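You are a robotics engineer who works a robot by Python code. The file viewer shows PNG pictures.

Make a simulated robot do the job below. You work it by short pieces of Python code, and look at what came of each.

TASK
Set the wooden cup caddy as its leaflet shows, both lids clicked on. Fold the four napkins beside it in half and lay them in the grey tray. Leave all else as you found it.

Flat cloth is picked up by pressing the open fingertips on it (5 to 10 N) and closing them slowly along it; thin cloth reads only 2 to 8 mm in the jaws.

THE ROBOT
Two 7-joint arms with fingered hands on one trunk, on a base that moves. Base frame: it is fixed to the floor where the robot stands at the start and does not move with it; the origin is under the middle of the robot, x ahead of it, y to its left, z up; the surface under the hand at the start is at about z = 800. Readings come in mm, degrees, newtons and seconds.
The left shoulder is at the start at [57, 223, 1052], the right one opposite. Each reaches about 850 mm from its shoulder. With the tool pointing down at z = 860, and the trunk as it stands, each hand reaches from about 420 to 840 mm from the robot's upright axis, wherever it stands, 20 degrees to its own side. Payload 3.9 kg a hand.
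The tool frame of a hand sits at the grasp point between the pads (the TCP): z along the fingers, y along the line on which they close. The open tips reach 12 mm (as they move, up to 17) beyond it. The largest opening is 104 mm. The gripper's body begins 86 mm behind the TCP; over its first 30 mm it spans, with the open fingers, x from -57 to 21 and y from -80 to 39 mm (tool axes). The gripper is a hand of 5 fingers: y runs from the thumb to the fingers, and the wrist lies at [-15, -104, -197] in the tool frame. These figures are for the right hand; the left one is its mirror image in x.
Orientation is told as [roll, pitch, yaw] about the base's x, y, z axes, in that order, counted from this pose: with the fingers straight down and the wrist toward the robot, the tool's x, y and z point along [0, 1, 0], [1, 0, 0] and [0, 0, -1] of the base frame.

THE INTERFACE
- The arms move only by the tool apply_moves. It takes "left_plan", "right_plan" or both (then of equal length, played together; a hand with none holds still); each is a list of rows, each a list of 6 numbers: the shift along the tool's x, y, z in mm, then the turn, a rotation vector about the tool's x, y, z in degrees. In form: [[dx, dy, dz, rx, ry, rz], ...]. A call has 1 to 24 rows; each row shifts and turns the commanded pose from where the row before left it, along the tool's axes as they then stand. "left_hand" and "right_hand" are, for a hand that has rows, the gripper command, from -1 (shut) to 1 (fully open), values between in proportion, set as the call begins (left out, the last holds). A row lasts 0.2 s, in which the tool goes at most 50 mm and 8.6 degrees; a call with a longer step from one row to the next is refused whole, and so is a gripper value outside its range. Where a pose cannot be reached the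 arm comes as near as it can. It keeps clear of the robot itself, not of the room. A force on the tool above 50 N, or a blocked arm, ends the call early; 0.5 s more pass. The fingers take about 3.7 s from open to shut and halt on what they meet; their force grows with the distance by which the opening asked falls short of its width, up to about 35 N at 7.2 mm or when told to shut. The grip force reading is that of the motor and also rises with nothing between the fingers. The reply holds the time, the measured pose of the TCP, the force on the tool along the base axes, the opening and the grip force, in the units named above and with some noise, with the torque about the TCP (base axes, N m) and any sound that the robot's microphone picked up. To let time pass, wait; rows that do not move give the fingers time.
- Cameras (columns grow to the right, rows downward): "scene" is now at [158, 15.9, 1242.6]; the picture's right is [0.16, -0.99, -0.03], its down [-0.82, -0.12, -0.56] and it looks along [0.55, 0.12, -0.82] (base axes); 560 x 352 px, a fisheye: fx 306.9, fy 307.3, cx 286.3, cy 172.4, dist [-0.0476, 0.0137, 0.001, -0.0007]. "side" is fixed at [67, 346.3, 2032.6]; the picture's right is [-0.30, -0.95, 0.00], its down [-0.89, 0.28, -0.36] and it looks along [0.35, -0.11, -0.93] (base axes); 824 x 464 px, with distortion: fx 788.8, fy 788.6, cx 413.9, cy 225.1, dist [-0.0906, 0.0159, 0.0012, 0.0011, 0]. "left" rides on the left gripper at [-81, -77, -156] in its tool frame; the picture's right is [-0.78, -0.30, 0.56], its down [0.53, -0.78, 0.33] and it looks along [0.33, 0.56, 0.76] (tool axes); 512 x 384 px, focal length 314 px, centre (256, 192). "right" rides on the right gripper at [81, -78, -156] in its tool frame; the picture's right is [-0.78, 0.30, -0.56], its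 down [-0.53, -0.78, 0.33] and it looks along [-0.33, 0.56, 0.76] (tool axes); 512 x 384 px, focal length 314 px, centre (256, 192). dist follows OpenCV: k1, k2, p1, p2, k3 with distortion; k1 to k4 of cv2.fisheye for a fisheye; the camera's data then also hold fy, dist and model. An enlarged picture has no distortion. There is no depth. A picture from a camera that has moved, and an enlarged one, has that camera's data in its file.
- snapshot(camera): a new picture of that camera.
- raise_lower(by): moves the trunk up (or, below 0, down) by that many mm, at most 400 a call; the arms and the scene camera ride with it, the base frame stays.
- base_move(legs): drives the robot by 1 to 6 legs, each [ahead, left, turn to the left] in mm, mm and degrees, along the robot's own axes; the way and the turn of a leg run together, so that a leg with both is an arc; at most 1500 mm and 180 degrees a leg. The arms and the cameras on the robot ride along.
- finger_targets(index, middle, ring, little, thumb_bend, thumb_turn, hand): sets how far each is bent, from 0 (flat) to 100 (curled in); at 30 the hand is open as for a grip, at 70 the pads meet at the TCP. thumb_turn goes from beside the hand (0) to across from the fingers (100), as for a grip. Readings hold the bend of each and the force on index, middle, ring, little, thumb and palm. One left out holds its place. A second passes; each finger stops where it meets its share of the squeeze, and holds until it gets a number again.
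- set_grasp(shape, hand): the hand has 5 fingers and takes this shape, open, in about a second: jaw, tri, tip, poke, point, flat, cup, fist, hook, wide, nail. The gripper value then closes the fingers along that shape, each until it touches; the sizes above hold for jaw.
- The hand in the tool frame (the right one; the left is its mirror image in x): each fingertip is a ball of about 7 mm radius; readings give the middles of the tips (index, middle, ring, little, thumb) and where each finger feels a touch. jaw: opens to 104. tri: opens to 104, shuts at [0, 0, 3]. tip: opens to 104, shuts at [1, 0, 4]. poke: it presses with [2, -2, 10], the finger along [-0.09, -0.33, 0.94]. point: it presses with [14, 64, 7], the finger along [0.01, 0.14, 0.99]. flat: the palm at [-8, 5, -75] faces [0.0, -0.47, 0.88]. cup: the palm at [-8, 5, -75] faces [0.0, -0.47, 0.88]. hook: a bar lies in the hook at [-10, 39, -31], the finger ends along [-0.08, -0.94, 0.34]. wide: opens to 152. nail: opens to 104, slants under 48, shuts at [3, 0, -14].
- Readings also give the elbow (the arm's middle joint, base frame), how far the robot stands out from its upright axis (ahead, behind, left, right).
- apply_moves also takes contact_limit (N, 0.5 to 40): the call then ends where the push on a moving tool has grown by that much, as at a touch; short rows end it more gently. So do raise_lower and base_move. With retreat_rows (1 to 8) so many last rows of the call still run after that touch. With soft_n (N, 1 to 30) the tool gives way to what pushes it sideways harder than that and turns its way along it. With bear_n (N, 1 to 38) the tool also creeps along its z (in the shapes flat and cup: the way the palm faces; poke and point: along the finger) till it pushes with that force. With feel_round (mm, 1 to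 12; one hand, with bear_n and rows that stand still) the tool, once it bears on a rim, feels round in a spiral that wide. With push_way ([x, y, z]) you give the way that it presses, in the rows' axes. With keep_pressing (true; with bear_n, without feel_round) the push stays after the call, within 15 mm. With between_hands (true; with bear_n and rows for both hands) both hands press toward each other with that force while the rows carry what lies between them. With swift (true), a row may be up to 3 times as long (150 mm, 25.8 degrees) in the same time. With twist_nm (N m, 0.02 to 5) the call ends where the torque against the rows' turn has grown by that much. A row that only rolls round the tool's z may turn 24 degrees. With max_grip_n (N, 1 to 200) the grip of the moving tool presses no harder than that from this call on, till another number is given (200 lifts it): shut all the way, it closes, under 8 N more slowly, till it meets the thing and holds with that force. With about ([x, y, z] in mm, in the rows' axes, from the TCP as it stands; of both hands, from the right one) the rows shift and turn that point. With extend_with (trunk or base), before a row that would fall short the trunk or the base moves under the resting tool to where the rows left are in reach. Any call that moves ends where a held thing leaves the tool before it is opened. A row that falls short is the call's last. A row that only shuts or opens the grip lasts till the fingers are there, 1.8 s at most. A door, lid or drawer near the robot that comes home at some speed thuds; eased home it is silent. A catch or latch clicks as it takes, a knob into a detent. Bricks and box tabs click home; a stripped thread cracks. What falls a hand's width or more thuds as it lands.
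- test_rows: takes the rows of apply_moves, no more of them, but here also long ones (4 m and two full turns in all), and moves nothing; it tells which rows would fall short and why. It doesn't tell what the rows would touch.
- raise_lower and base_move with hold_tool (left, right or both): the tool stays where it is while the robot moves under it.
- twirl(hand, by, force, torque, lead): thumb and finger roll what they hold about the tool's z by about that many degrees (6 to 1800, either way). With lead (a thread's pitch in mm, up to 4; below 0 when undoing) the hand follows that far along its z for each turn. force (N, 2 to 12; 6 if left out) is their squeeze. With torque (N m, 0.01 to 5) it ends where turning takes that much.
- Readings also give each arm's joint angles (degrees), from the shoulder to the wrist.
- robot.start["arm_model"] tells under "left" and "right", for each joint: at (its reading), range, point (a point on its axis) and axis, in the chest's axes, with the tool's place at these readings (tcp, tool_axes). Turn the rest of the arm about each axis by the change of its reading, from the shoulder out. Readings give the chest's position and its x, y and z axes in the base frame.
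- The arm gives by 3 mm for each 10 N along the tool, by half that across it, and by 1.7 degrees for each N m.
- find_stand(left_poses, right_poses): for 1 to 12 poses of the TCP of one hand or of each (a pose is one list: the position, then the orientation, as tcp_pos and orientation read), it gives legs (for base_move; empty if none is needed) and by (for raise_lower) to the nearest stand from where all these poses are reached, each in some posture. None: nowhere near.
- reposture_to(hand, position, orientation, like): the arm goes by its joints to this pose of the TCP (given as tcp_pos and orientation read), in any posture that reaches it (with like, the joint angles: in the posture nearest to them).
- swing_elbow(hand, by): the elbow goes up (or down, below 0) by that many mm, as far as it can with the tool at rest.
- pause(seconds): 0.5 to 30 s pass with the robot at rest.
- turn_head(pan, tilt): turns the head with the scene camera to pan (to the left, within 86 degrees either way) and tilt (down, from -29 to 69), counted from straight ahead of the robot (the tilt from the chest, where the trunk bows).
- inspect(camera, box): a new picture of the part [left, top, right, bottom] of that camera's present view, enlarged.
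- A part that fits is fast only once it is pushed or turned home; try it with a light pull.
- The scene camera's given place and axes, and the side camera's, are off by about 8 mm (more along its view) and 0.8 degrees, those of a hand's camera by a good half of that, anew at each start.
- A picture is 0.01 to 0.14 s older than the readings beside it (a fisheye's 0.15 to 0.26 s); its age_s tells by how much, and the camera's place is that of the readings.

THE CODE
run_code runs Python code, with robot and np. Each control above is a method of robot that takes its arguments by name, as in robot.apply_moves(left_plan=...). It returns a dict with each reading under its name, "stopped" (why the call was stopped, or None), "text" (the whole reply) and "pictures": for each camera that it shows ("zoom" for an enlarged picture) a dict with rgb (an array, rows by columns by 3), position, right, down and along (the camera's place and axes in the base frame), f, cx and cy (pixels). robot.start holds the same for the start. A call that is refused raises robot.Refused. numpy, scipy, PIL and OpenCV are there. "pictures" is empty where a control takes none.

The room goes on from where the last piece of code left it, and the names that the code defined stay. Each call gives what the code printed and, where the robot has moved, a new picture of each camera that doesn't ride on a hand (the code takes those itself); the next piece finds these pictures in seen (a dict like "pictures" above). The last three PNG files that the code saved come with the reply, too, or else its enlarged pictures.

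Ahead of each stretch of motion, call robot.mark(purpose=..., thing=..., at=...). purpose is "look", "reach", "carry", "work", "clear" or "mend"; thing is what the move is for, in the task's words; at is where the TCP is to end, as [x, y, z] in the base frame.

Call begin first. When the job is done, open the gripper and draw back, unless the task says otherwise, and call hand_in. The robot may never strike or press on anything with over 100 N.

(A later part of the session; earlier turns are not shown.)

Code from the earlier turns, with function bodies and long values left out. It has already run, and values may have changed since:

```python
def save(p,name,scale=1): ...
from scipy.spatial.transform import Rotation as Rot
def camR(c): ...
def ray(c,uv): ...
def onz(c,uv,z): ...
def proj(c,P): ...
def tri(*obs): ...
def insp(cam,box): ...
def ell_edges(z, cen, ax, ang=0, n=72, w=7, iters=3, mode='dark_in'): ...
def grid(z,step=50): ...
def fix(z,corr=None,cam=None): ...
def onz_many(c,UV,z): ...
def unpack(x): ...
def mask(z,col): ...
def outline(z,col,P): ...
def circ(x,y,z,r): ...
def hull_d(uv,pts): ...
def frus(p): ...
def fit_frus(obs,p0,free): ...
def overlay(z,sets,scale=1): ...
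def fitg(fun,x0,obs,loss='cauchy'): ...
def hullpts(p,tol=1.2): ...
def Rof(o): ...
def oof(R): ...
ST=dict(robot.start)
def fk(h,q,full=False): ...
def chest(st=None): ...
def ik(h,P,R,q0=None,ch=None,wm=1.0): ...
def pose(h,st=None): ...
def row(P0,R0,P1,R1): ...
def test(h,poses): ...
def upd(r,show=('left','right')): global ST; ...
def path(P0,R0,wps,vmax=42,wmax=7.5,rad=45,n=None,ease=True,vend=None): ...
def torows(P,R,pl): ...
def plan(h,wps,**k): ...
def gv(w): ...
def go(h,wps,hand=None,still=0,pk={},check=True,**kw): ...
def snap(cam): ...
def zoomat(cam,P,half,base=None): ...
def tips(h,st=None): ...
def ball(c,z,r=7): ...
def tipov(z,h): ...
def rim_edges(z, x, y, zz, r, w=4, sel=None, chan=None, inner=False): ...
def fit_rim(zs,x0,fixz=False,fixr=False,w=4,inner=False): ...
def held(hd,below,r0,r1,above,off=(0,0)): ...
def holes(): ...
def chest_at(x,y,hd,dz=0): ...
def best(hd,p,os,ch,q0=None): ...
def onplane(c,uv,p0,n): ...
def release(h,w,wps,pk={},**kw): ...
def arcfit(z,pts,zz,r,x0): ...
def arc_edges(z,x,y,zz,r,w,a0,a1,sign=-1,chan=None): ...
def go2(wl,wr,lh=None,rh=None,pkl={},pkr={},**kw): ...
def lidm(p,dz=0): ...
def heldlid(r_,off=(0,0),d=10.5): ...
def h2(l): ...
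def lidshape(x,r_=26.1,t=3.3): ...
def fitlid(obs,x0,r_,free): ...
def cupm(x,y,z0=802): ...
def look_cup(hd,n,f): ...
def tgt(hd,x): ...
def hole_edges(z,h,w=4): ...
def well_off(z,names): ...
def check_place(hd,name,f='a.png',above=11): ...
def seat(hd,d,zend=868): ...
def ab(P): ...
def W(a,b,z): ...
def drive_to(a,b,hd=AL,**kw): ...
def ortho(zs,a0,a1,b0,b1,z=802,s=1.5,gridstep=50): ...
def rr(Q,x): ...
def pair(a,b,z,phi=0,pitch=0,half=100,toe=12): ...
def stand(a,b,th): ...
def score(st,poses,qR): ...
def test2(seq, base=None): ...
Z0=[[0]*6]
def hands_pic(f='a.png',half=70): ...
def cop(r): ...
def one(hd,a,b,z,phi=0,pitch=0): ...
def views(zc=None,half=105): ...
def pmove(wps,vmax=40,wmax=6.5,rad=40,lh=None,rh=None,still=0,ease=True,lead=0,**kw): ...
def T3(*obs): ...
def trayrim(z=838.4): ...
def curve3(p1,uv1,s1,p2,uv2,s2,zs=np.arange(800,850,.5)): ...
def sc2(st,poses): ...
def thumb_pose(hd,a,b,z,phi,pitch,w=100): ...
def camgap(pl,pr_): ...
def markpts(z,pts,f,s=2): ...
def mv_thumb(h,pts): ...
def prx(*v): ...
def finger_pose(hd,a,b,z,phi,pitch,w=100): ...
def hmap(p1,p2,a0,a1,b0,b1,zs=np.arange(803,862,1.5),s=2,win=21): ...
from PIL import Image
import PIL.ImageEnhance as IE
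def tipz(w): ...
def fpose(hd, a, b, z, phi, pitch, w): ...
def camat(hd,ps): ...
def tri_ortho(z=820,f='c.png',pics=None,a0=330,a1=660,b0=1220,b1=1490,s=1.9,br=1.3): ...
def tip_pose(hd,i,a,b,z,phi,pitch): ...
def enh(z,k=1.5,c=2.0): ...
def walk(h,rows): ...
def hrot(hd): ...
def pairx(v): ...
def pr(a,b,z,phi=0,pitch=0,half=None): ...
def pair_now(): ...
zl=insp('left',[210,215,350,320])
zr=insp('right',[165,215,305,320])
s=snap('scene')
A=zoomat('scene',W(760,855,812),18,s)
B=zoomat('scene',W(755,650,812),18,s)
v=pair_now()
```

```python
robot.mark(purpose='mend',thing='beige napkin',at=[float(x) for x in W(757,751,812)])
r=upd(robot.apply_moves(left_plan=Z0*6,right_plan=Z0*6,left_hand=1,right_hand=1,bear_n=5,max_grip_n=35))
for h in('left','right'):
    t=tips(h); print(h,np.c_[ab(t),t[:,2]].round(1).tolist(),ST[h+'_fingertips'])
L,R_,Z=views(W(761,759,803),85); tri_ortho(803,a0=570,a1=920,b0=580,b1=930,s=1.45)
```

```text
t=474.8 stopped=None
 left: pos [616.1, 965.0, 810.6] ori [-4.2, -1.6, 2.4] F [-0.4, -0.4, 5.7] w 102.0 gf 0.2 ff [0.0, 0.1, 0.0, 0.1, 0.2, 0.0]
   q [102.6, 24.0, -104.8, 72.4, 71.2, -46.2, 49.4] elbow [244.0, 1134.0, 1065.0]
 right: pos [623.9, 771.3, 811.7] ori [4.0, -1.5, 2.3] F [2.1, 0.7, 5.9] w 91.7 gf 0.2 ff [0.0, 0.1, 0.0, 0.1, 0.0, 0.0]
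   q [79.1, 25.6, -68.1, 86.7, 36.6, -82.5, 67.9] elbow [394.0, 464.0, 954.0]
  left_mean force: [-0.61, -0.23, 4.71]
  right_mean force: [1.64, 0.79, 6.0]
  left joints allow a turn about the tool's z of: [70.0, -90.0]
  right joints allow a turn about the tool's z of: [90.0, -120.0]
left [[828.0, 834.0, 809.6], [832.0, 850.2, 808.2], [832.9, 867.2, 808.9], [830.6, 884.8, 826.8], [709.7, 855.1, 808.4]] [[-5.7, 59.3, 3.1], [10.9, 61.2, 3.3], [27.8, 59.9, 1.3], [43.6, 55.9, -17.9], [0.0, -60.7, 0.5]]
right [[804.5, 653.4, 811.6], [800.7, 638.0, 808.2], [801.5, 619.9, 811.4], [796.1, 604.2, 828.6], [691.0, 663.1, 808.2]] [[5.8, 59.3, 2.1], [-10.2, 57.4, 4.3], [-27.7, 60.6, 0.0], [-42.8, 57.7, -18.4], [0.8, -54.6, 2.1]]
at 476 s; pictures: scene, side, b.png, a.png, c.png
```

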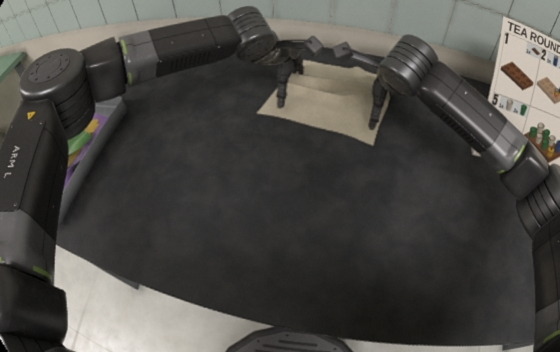

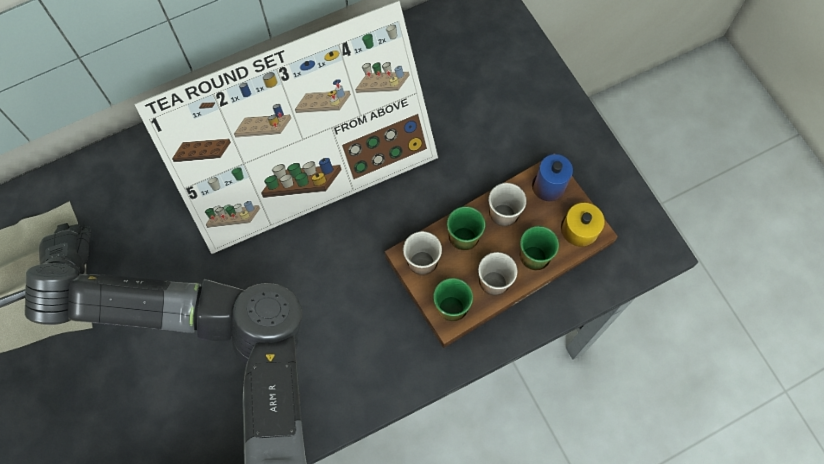

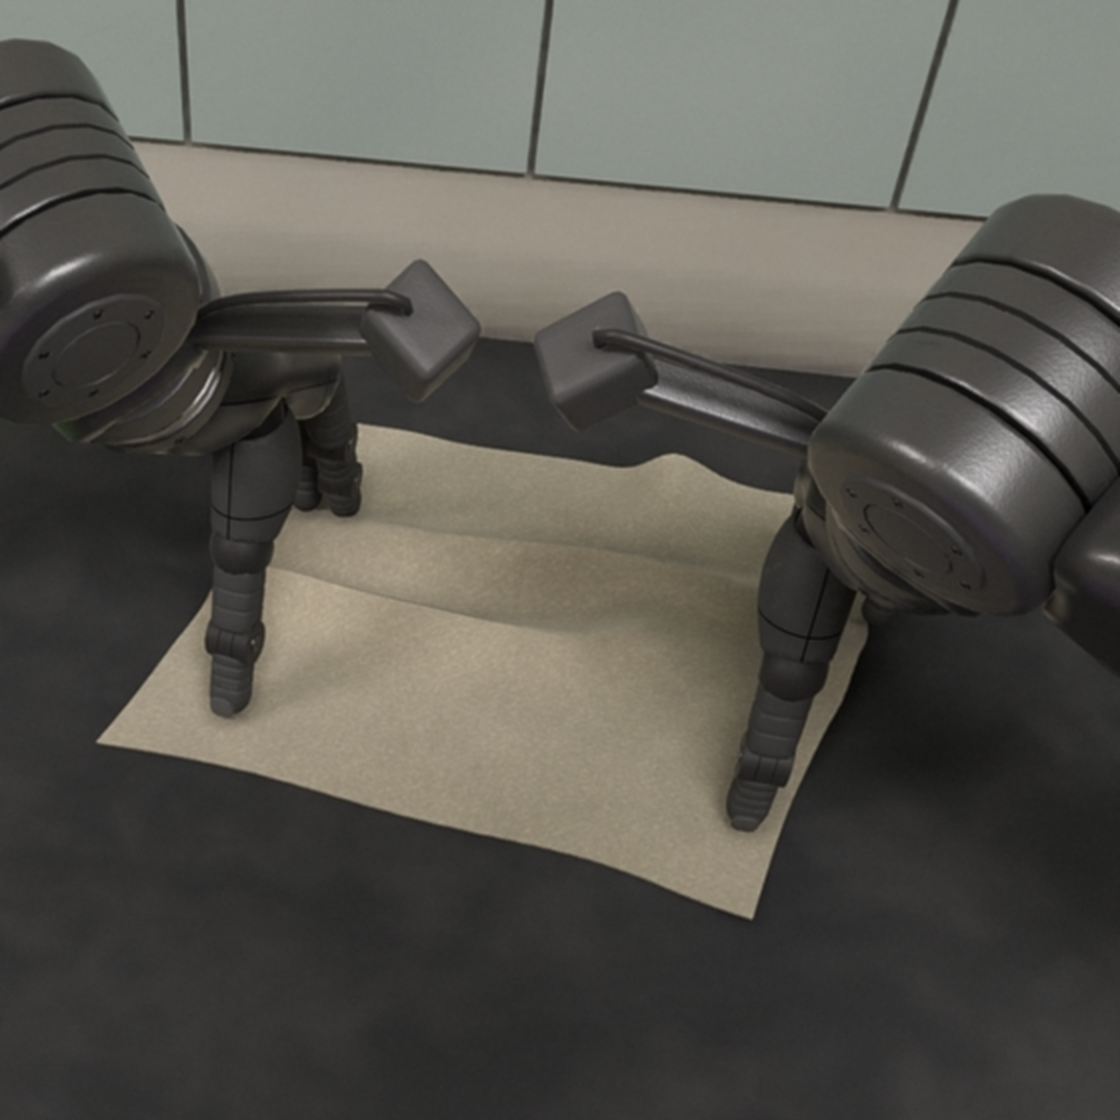

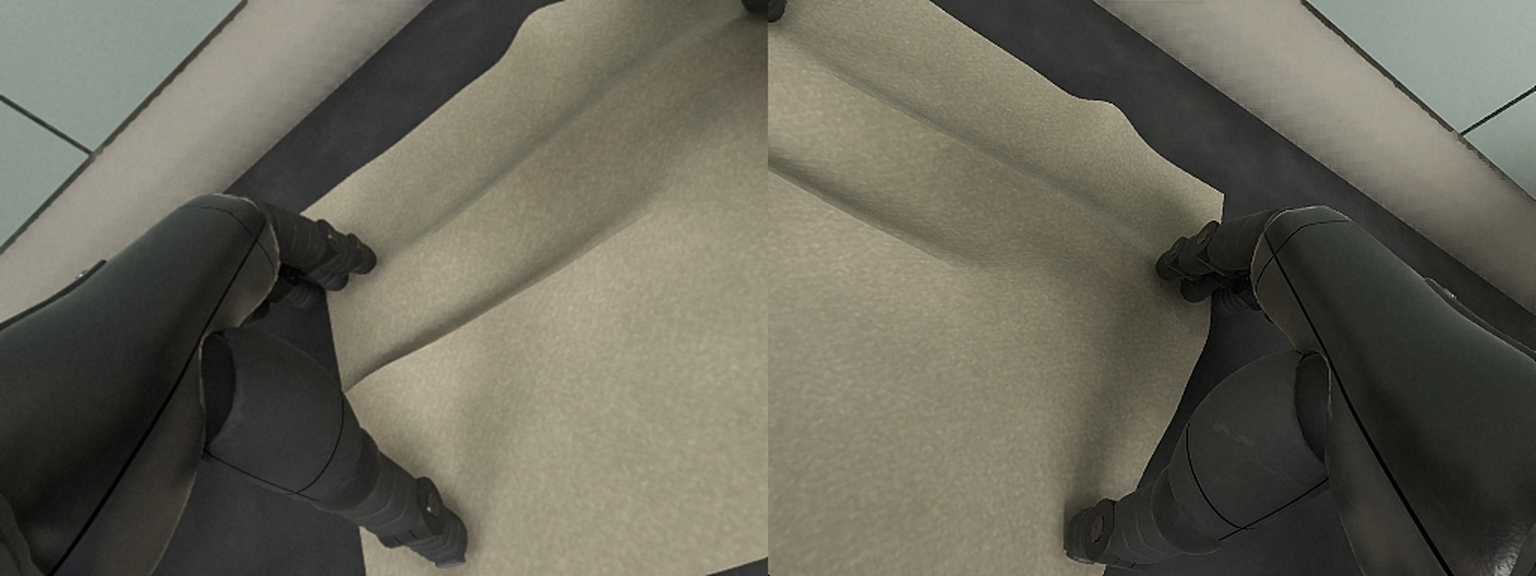

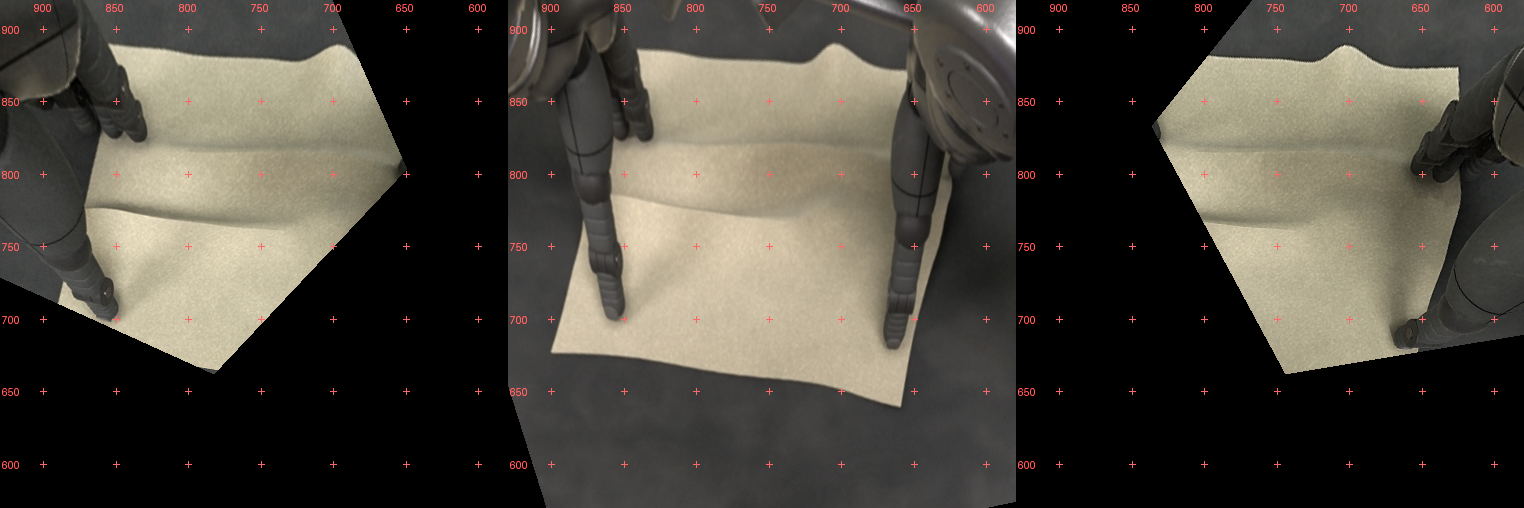

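```python
def thumb_track(hd,dab,dyaw,dpitch,n,n0=3):
    P0,R0=pose(hd); T=tips(hd)[4]; off=R0.T@(T-P0); ps=[]
    ax=np.cross([0,0,1],R0[:,1]); ax/=np.linalg.norm(ax)
    for i in range(n):
        sp=min(1,(i+1)/n0); u=np.clip((i+1-n0+1)/(n-n0+1),0,1); u=u*u*(3-2*u)*0.5+u*0.5
        Rm=Rot.from_euler('z',dyaw*u,degrees=True).as_matrix()@Rot.from_rotvec(ax*dpitch*sp,degrees=True).as_matrix()@R0
        ps.append((T+W(dab[0]*u,dab[1]*u,0)-Rm@off,Rm))
    return ps
pl_=thumb_track('left',(-52,9),6,-9,12); pr_=thumb_track('right',(-31,8),6,-9,12)
print([camgap(p,q)[2] for p,q in zip(pl_,pr_)])
k=dict(left_plan=torows(*pose('left'),pl_),right_plan=torows(*pose('right'),pr_))
t=robot.test_rows(**k)['text']; print(t[:330]); assert 'would fall short' not in t
robot.mark(purpose='mend',thing='beige napkin',at=[float(x) for x in pl_[-1][0]])
r=upd(robot.apply_moves(**k,bear_n=4))
for h in('left','right'):
    t=tips(h); print(h,np.c_[ab(t),t[:,2]].round(1).tolist())
L,R_,Z=views(W(741,759,803),85); tri_ortho(803,a0=570,a1=920,b0=580,b1=930,s=1.45)
```

```text
[np.float64(54.0), np.float64(54.0), np.float64(54.0), np.float64(54.0), np.float64(54.0), np.float64(54.0), np.float64(54.0), np.float64(54.0), np.float64(54.0), np.float64(54.0), np.float64(54.0), np.float64(54.0)]
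every row is in reach
left fingertips at the last pose, as now bent (base frame): [[620.0, 974.0, 825.0], [618.0, 991.0, 823.0], [616.0, 1008.0, 825.0], [607.0, 1023.0, 842.0], [504.0, 963.0, 804.0]]
right fingertips at the last pose, as now bent (base frame): [[647.0, 794.0, 825.0], [650.0, 778.0, 821.0], [652.0, 761.0, 825.0],
t=480.5 stopped=None
 left: pos [563.5, 971.4, 820.2] ori [-4.0, -10.2, 8.0] F [6.1, -0.4, 8.6] w 91.2 gf 0.1 ff [0.0, 0.0, 0.0, 0.0, 0.1, 0.0]
   q [102.0, 34.9, -103.7, 96.2, 45.4, -52.8, 76.1] elbow [204.0, 1180.9, 1061.0]
 right: pos [590.7, 779.3, 820.0] ori [3.9, -9.6, 8.1] F [3.8, 0.8, 5.3] w 90.5 gf 0.0 ff [0.1, 0.0, 0.0, 0.0, 0.0, 0.0]
   q [76.4, 29.3, -69.7, 100.2, 28.6, -82.0, 71.4] elbow [386.0, 442.0, 944.0]
  left joints allow a turn about the tool's z of: [30.0, -140.0]
  right joints allow a turn about the tool's z of: [130.0, -170.0]
left [[777.8, 854.9, 828.0], [778.3, 871.7, 825.5], [779.4, 888.4, 827.6], [772.8, 905.7, 844.7], [675.7, 861.0, 809.1]]
right [[772.5, 672.9, 828.2], [772.2, 656.5, 824.8], [772.8, 638.7, 827.3], [766.6, 623.2, 844.9], [665.0, 671.9, 809.0]]
at 481 s; pictures: scene, side, b.png, a.png, c.png
```

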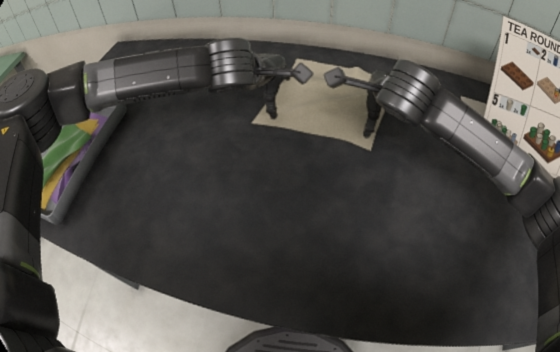

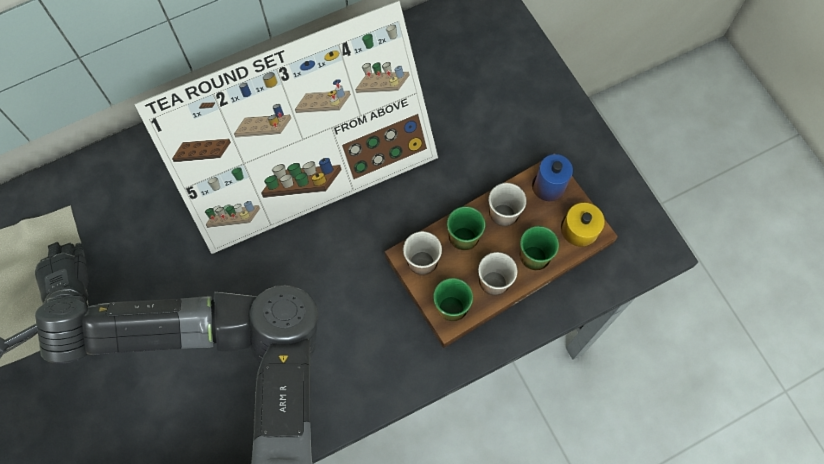

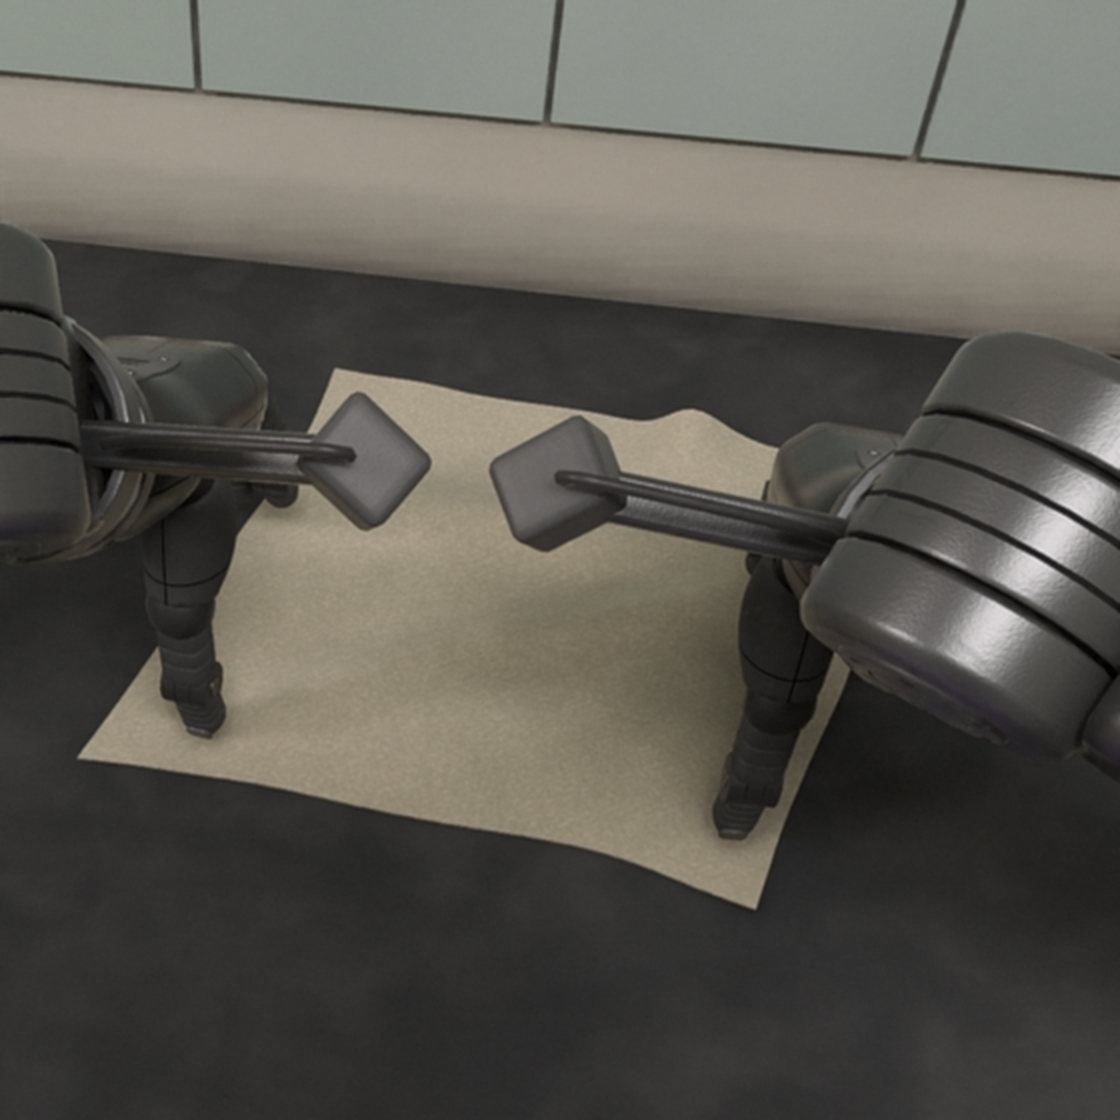

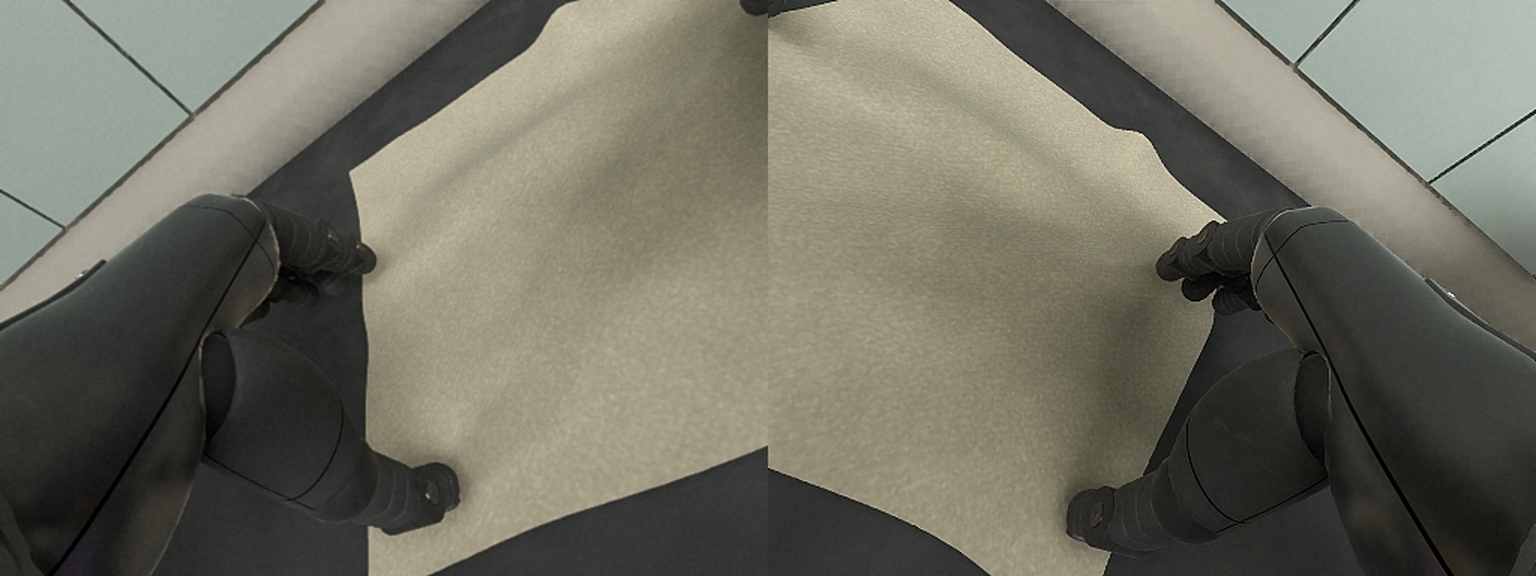

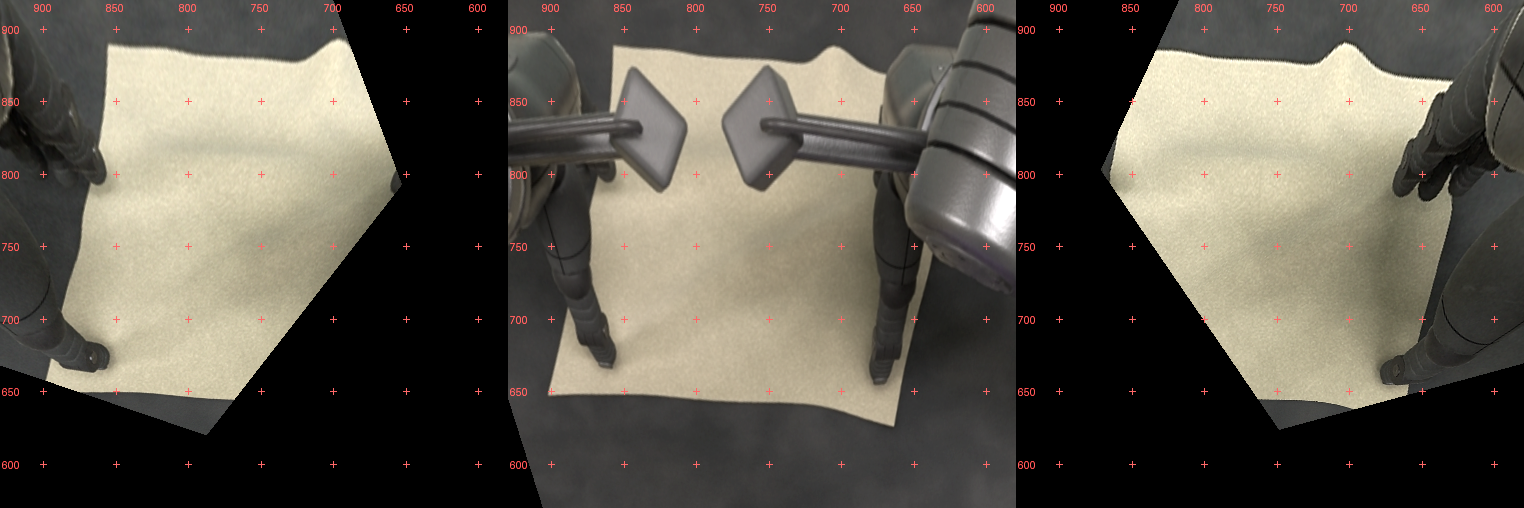

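```python
TOE=5; ROLL=2
ws=[pr(728,760,838,-3,-6,97),pr(771,752,836,-6.5,-0.5,96),pr(771,752,816,-6.5,-0.5,96)]
print(camgap(ws[-1]['left'],ws[-1]['right']))
robot.mark(purpose='reach',thing='beige napkin',at=[float(x) for x in W(771,752,813)])
r=go2([w['left'] for w in ws],[w['right'] for w in ws],lh=gv(82),rh=gv(82),pkl=dict(vmax=14,rad=10),pkr=dict(vmax=14,rad=10))
r=upd(robot.apply_moves(left_plan=Z0*6,right_plan=Z0*6,bear_n=8.5))
print(pair_now())
for h in('left','right'):
    t=tips(h); print(h,np.c_[ab(t),t[:,2]].round(1).tolist())
L,R_,Z=views(W(751,759,803),85); tri_ortho(803,a0=570,a1=920,b0=580,b1=930,s=1.45)
```

```text
(array([690., 789., 974.]), array([682., 734., 974.]), np.float64(55.0))
t=483.7 stopped=None
 left: pos [626.5, 967.5, 812.2] ori [-1.8, -0.7, -1.5] F [0.3, -0.1, 0.8] w 80.2 gf 0.1 ff [0.1, 0.0, 0.0, 0.0, 0.0, 0.1]
   q [101.7, 22.1, -102.8, 67.7, 74.5, -47.1, 39.9] elbow [250.0, 1125.0, 1061.0]
 right: pos [637.2, 775.9, 812.7] ori [2.1, -0.6, 8.2] F [-0.2, 0.4, 0.7] w 82.8 gf 0.2 ff [0.0, 0.1, 0.1, 0.0, 0.0, 0.1]
   q [80.0, 24.3, -67.4, 82.2, 39.2, -79.2, 59.1] elbow [397.0, 472.0, 959.0]
  left joints allow a turn about the tool's z of: [60.0, -80.0]
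  right joints allow a turn about the tool's z of: [90.0, -100.0]
t=485.4 stopped=None
 left: pos [627.1, 967.2, 812.0] ori [-1.8, -1.0, -1.4] F [-0.6, 0.1, 7.6] w 81.6 gf 0.0 ff [0.1, 0.1, 0.0, 0.1, 0.0, 0.0]
   q [101.3, 21.7, -102.6, 66.8, 74.3, -46.9, 39.7] elbow [251.0, 1123.0, 1059.0]
 right: pos [637.5, 776.2, 812.0] ori [2.1, -1.1, 8.2] F [-1.6, -0.5, 8.8] w 80.4 gf 0.1 ff [0.0, 0.0, 0.0, 0.1, 0.1, 0.0]
   q [79.8, 24.1, -67.5, 81.7, 38.6, -78.6, 59.1] elbow [395.9, 473.0, 958.0]
  left_mean force: [0.22, 0.44, 7.46]
  right_mean force: [-0.66, -0.16, 7.44]
  left joints allow a turn about the tool's z of: [60.0, -80.0]
  right joints allow a turn about the tool's z of: [80.0, -100.0]
[770.6 752.6 812.   -6.3  -0.9  95.6   0.   -0.9]
left [[827.0, 832.4, 809.4], [829.3, 849.3, 808.4], [834.9, 864.0, 811.6], [836.6, 881.4, 825.6], [732.7, 857.0, 808.5]]
right [[807.2, 662.2, 809.0], [806.0, 645.9, 808.0], [806.2, 628.4, 811.0], [806.4, 614.7, 825.9], [709.7, 659.1, 808.4]]
at 485 s; pictures: scene, side, b.png, a.png, c.png
```

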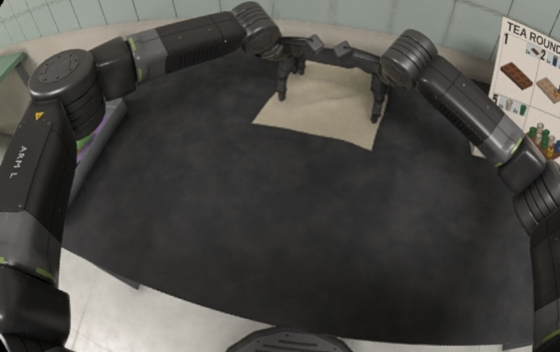

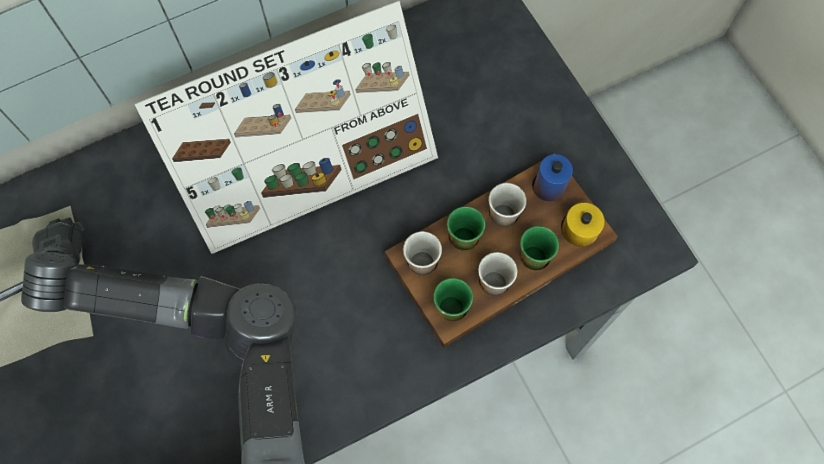

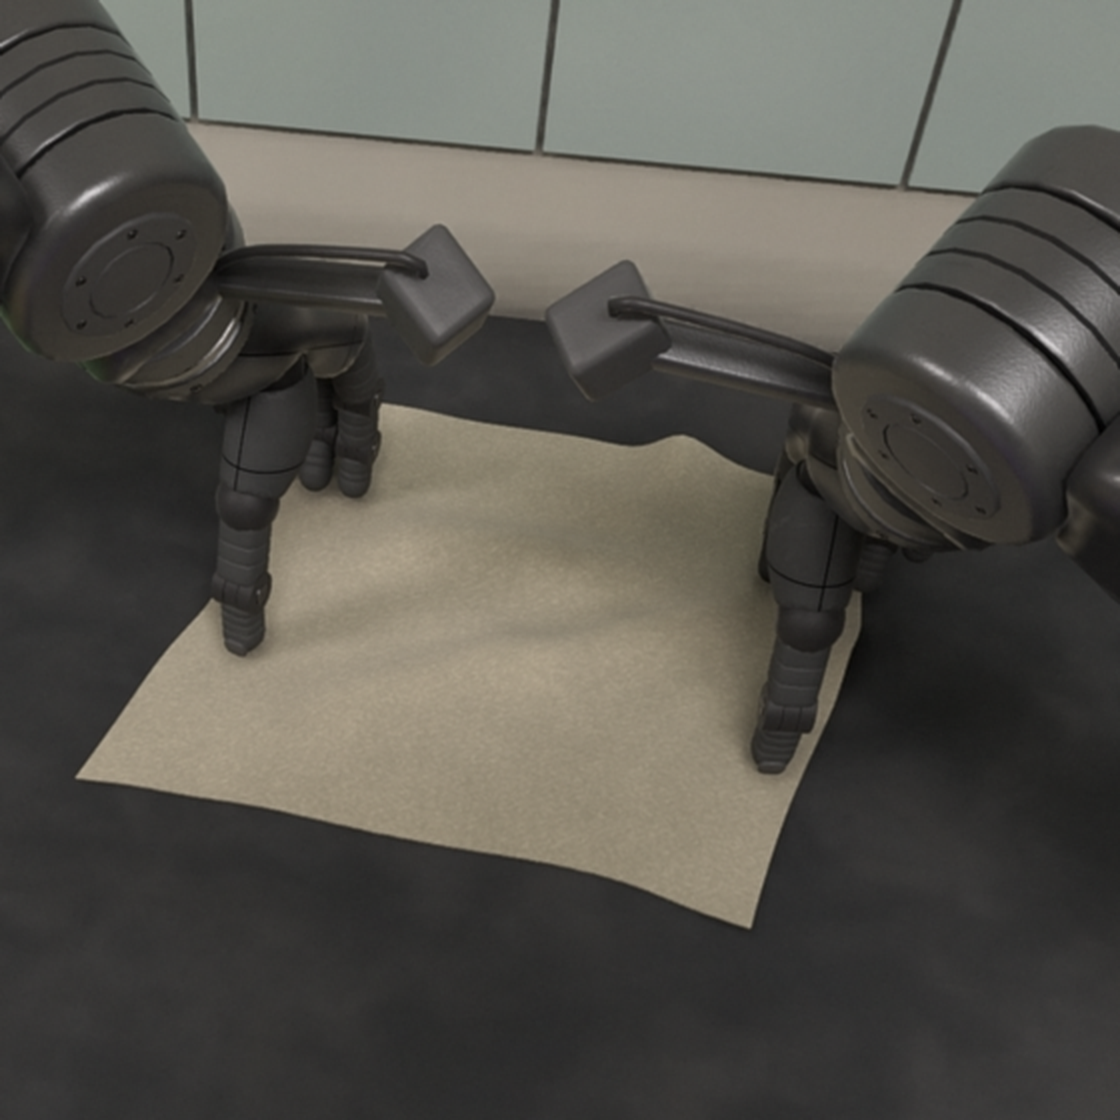

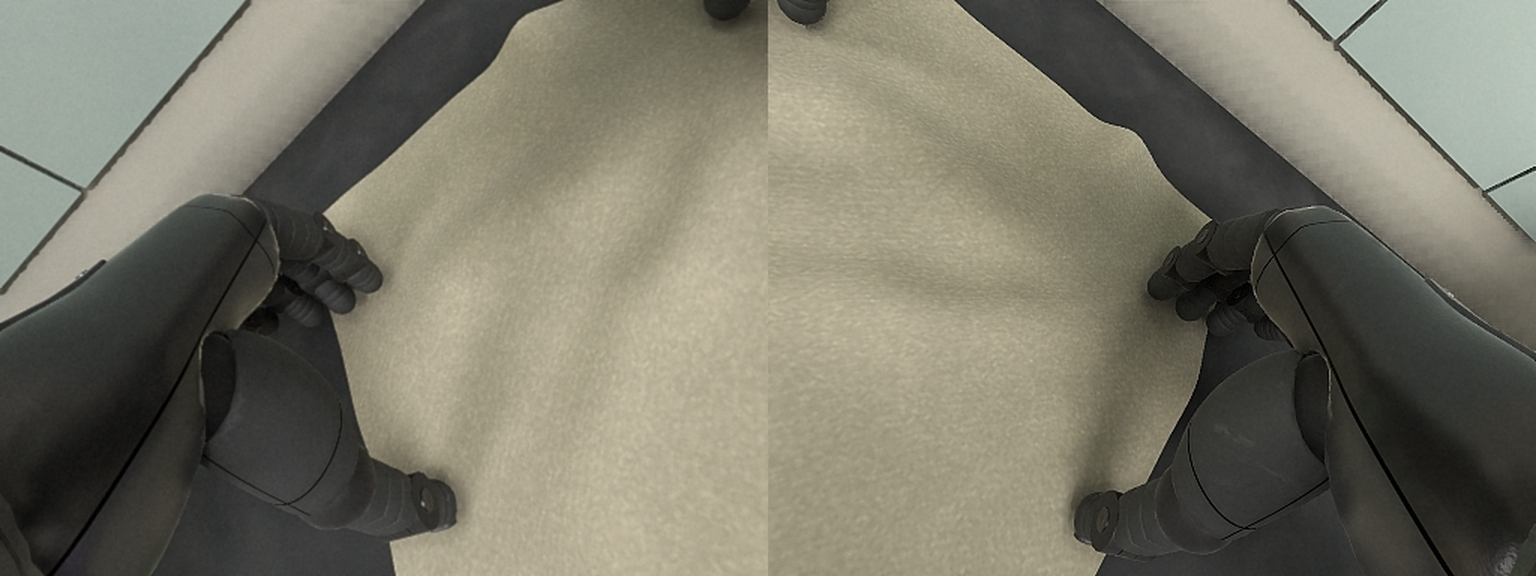

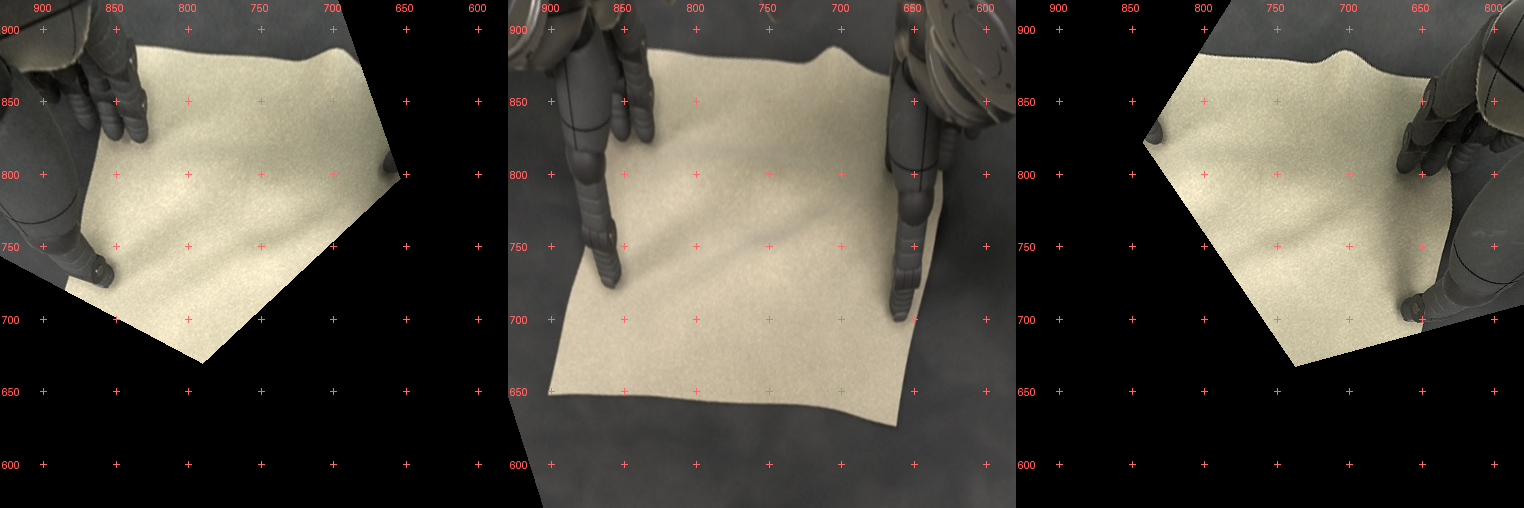

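```python
robot.mark(purpose='work',thing='beige napkin',at=[float(x) for x in W(771,752,812)])
r=upd(robot.apply_moves(left_plan=Z0*10,right_plan=Z0*10,left_hand=-1,right_hand=-1,bear_n=8.5,max_grip_n=15))
print(pair_now())
for h in('left','right'):
    t=tips(h); print(h,np.c_[ab(t),t[:,2]].round(1).tolist())
L,R_,Z=views(W(761,759,803),85); tri_ortho(803,a0=570,a1=920,b0=580,b1=930,s=1.45)
```

```text
t=490.1 stopped=None
 left: pos [628.5, 966.2, 810.7] ori [-1.9, -1.4, -1.7] F [3.0, -2.0, 9.6] w 7.7 gf 14.8 ff [0.0, 0.1, 0.0, 0.0, 0.0, 0.1]
   q [101.0, 21.8, -102.3, 66.9, 73.8, -46.5, 39.7] elbow [251.0, 1123.0, 1058.0]
 right: pos [638.2, 776.8, 811.5] ori [2.4, -1.0, 8.2] F [1.3, 1.8, 8.8] w 8.2 gf 14.8 ff [0.0, 0.0, 0.0, 0.1, 0.0, 0.0]
   q [79.7, 24.1, -67.3, 81.6, 38.7, -78.5, 59.0] elbow [396.0, 473.0, 957.0]
  left_mean force: [0.76, -1.01, 8.07]
  right_mean force: [2.0, 1.65, 7.84]
  left joints allow a turn about the tool's z of: [60.0, -80.0]
  right joints allow a turn about the tool's z of: [80.0, -100.0]
[771.7 752.3 810.7  -6.4  -1.   94.8   0.8  -1.1]
left [[776.6, 841.7, 809.5], [798.2, 853.5, 809.0], [788.2, 874.0, 809.4], [792.7, 888.9, 821.9], [771.2, 850.8, 809.3]]
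right [[761.5, 662.9, 809.2], [772.2, 646.9, 808.8], [761.0, 629.6, 810.0], [761.4, 614.7, 821.4], [747.5, 658.5, 810.7]]
at 490 s; pictures: scene, side, b.png, a.png, c.png
```

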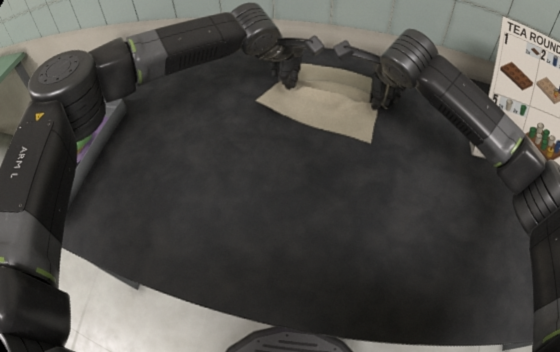

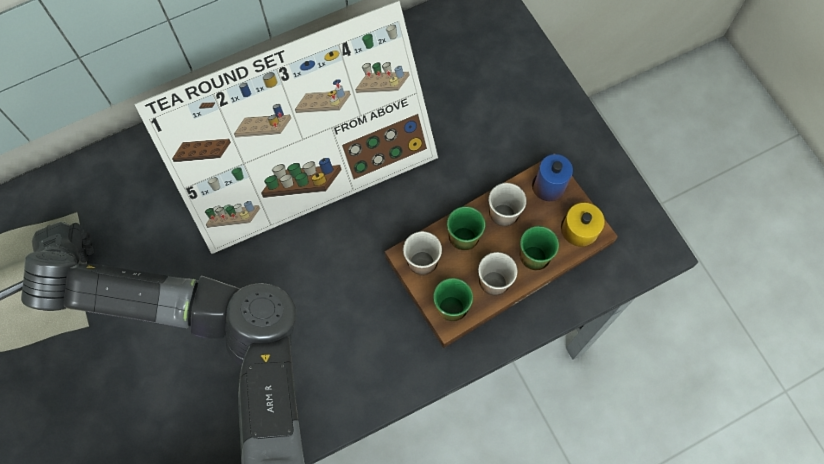

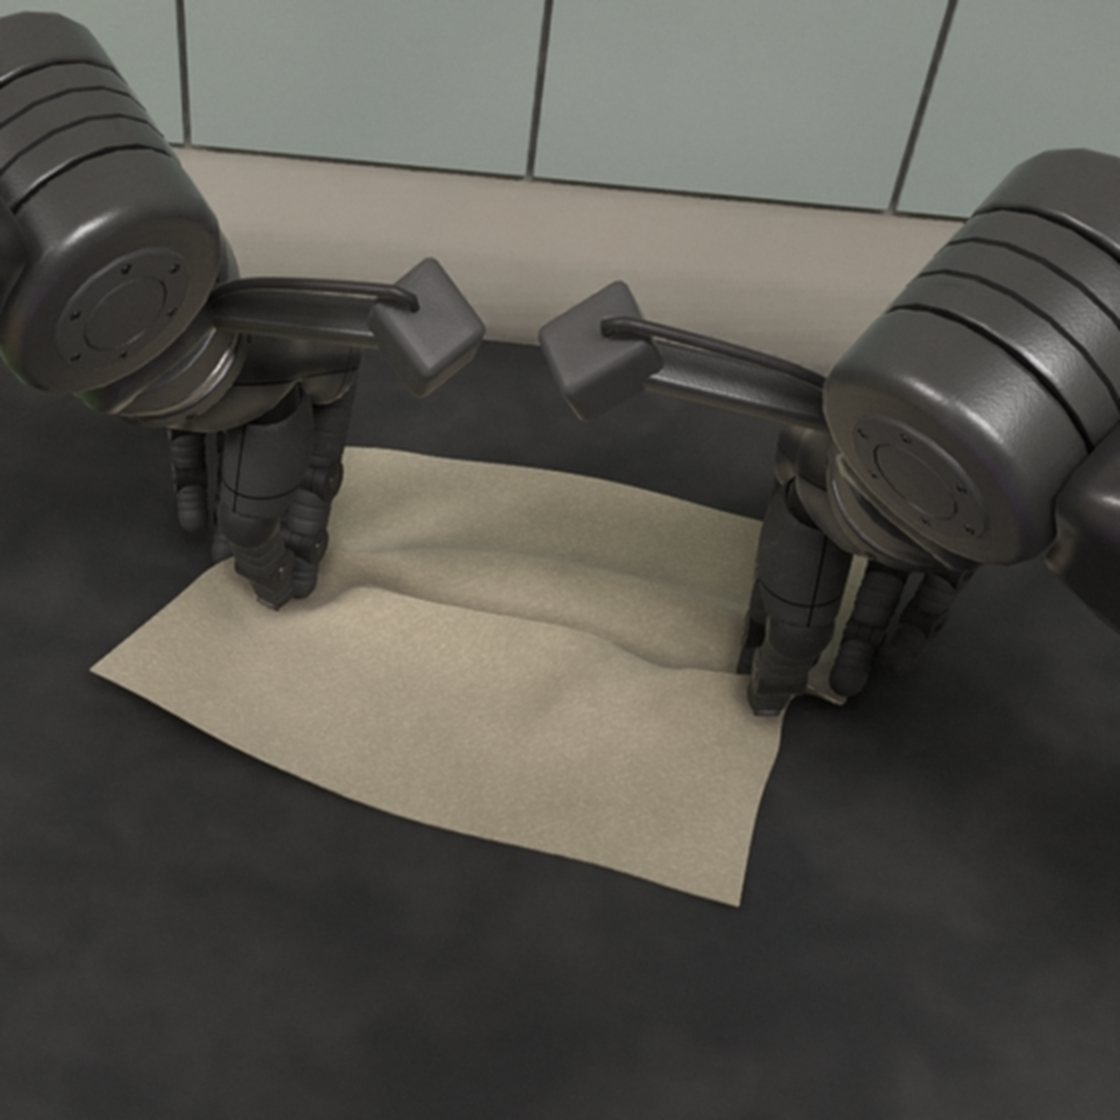

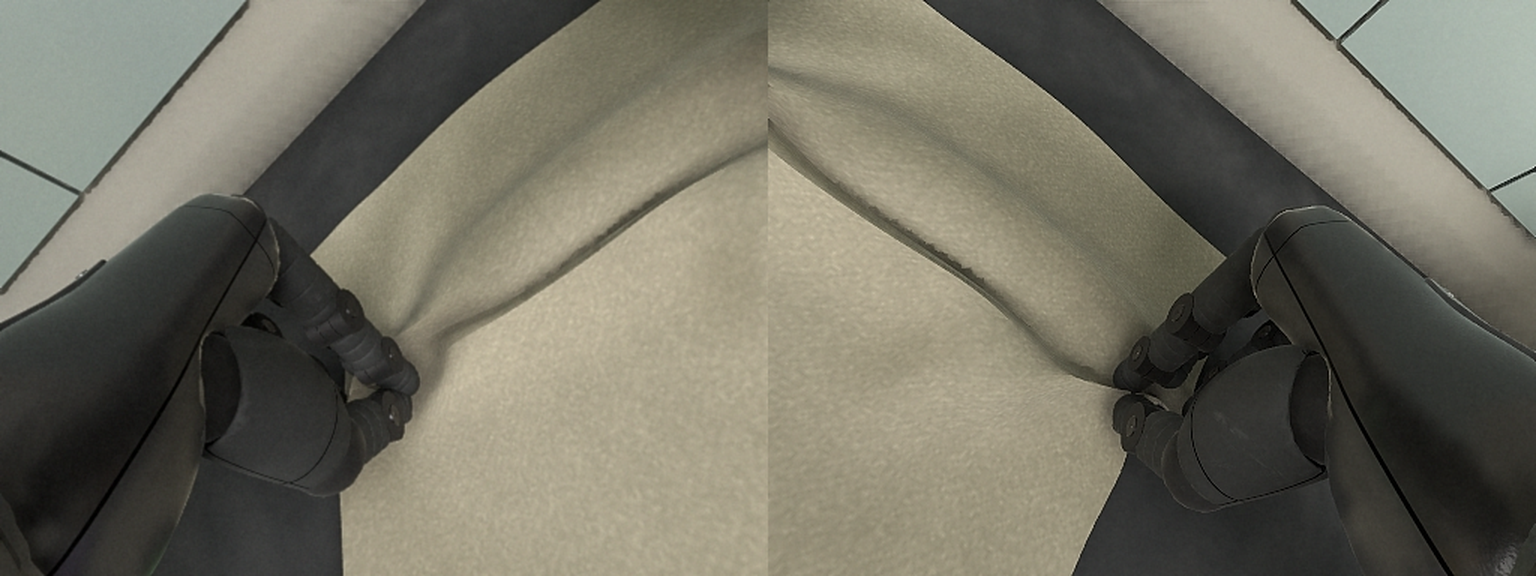

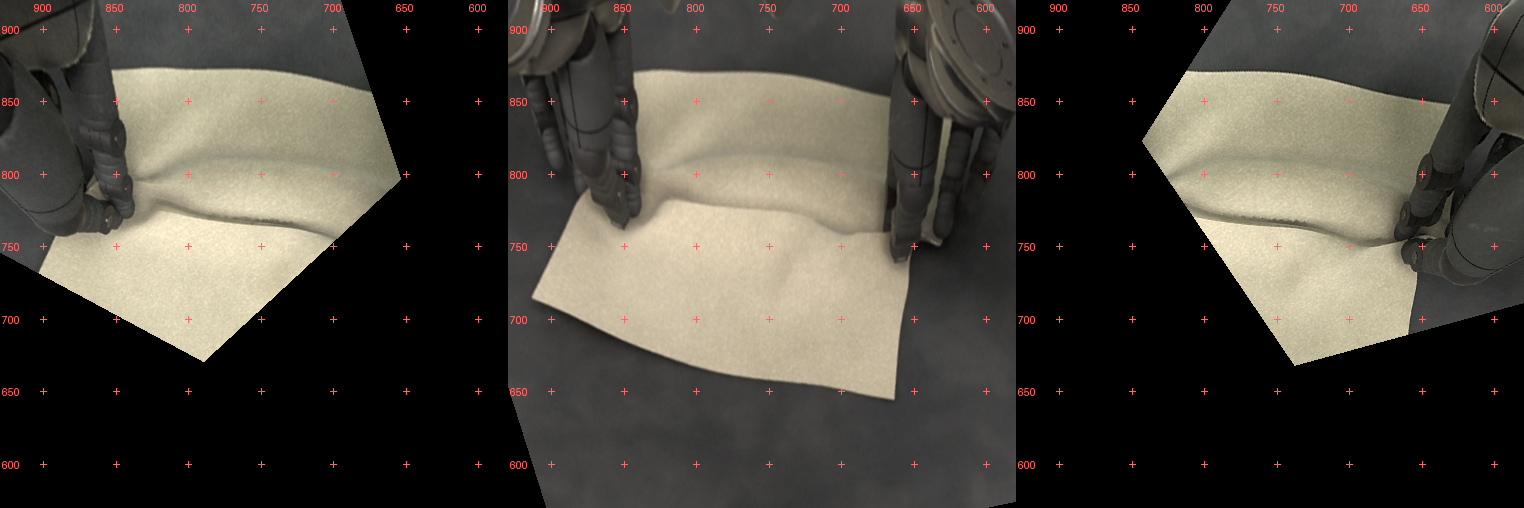

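```python
zl=insp('left',[200,200,340,305]); zr=insp('right',[175,205,315,310])
IE.Brightness(Image.fromarray(np.hstack([zl['rgb'],zr['rgb']])).resize((1600,600),Image.LANCZOS)).enhance(1.45).save('a.png')
s=snap('scene'); A=zoomat('scene',W(775,860,812),18,s); B=zoomat('scene',W(755,650,812),18,s)
IE.Brightness(Image.fromarray(np.hstack([A['rgb'],B['rgb']])).resize((1600,800),Image.LANCZOS)).enhance(1.4).save('b.png')
sd=snap('side'); C=zoomat('side',W(765,660,812),45,sd); IE.Brightness(Image.fromarray(C['rgb'])).enhance(1.2).save('c.png')
print(ST['left_fingertips'],ST['right_fingertips'],ST['left_bend'],ST['right_bend'])
```

```text
[[-5.8, -4.7, 1.3], [10.1, 14.1, 1.7], [28.2, 0.3, 0.4], [43.2, 2.1, -12.6], [2.1, -11.8, 1.0]] [[4.7, 1.4, 2.5], [-11.1, 12.5, 2.5], [-28.6, 1.8, 0.3], [-43.0, 2.8, -11.7], [0.0, -12.5, 0.6]] [72.0, 66.0, 72.0, 72.0, 63.0, 100.0] [70.0, 68.0, 71.0, 71.0, 63.0, 100.0]
at 490 s; pictures: a.png, b.png, c.png
```

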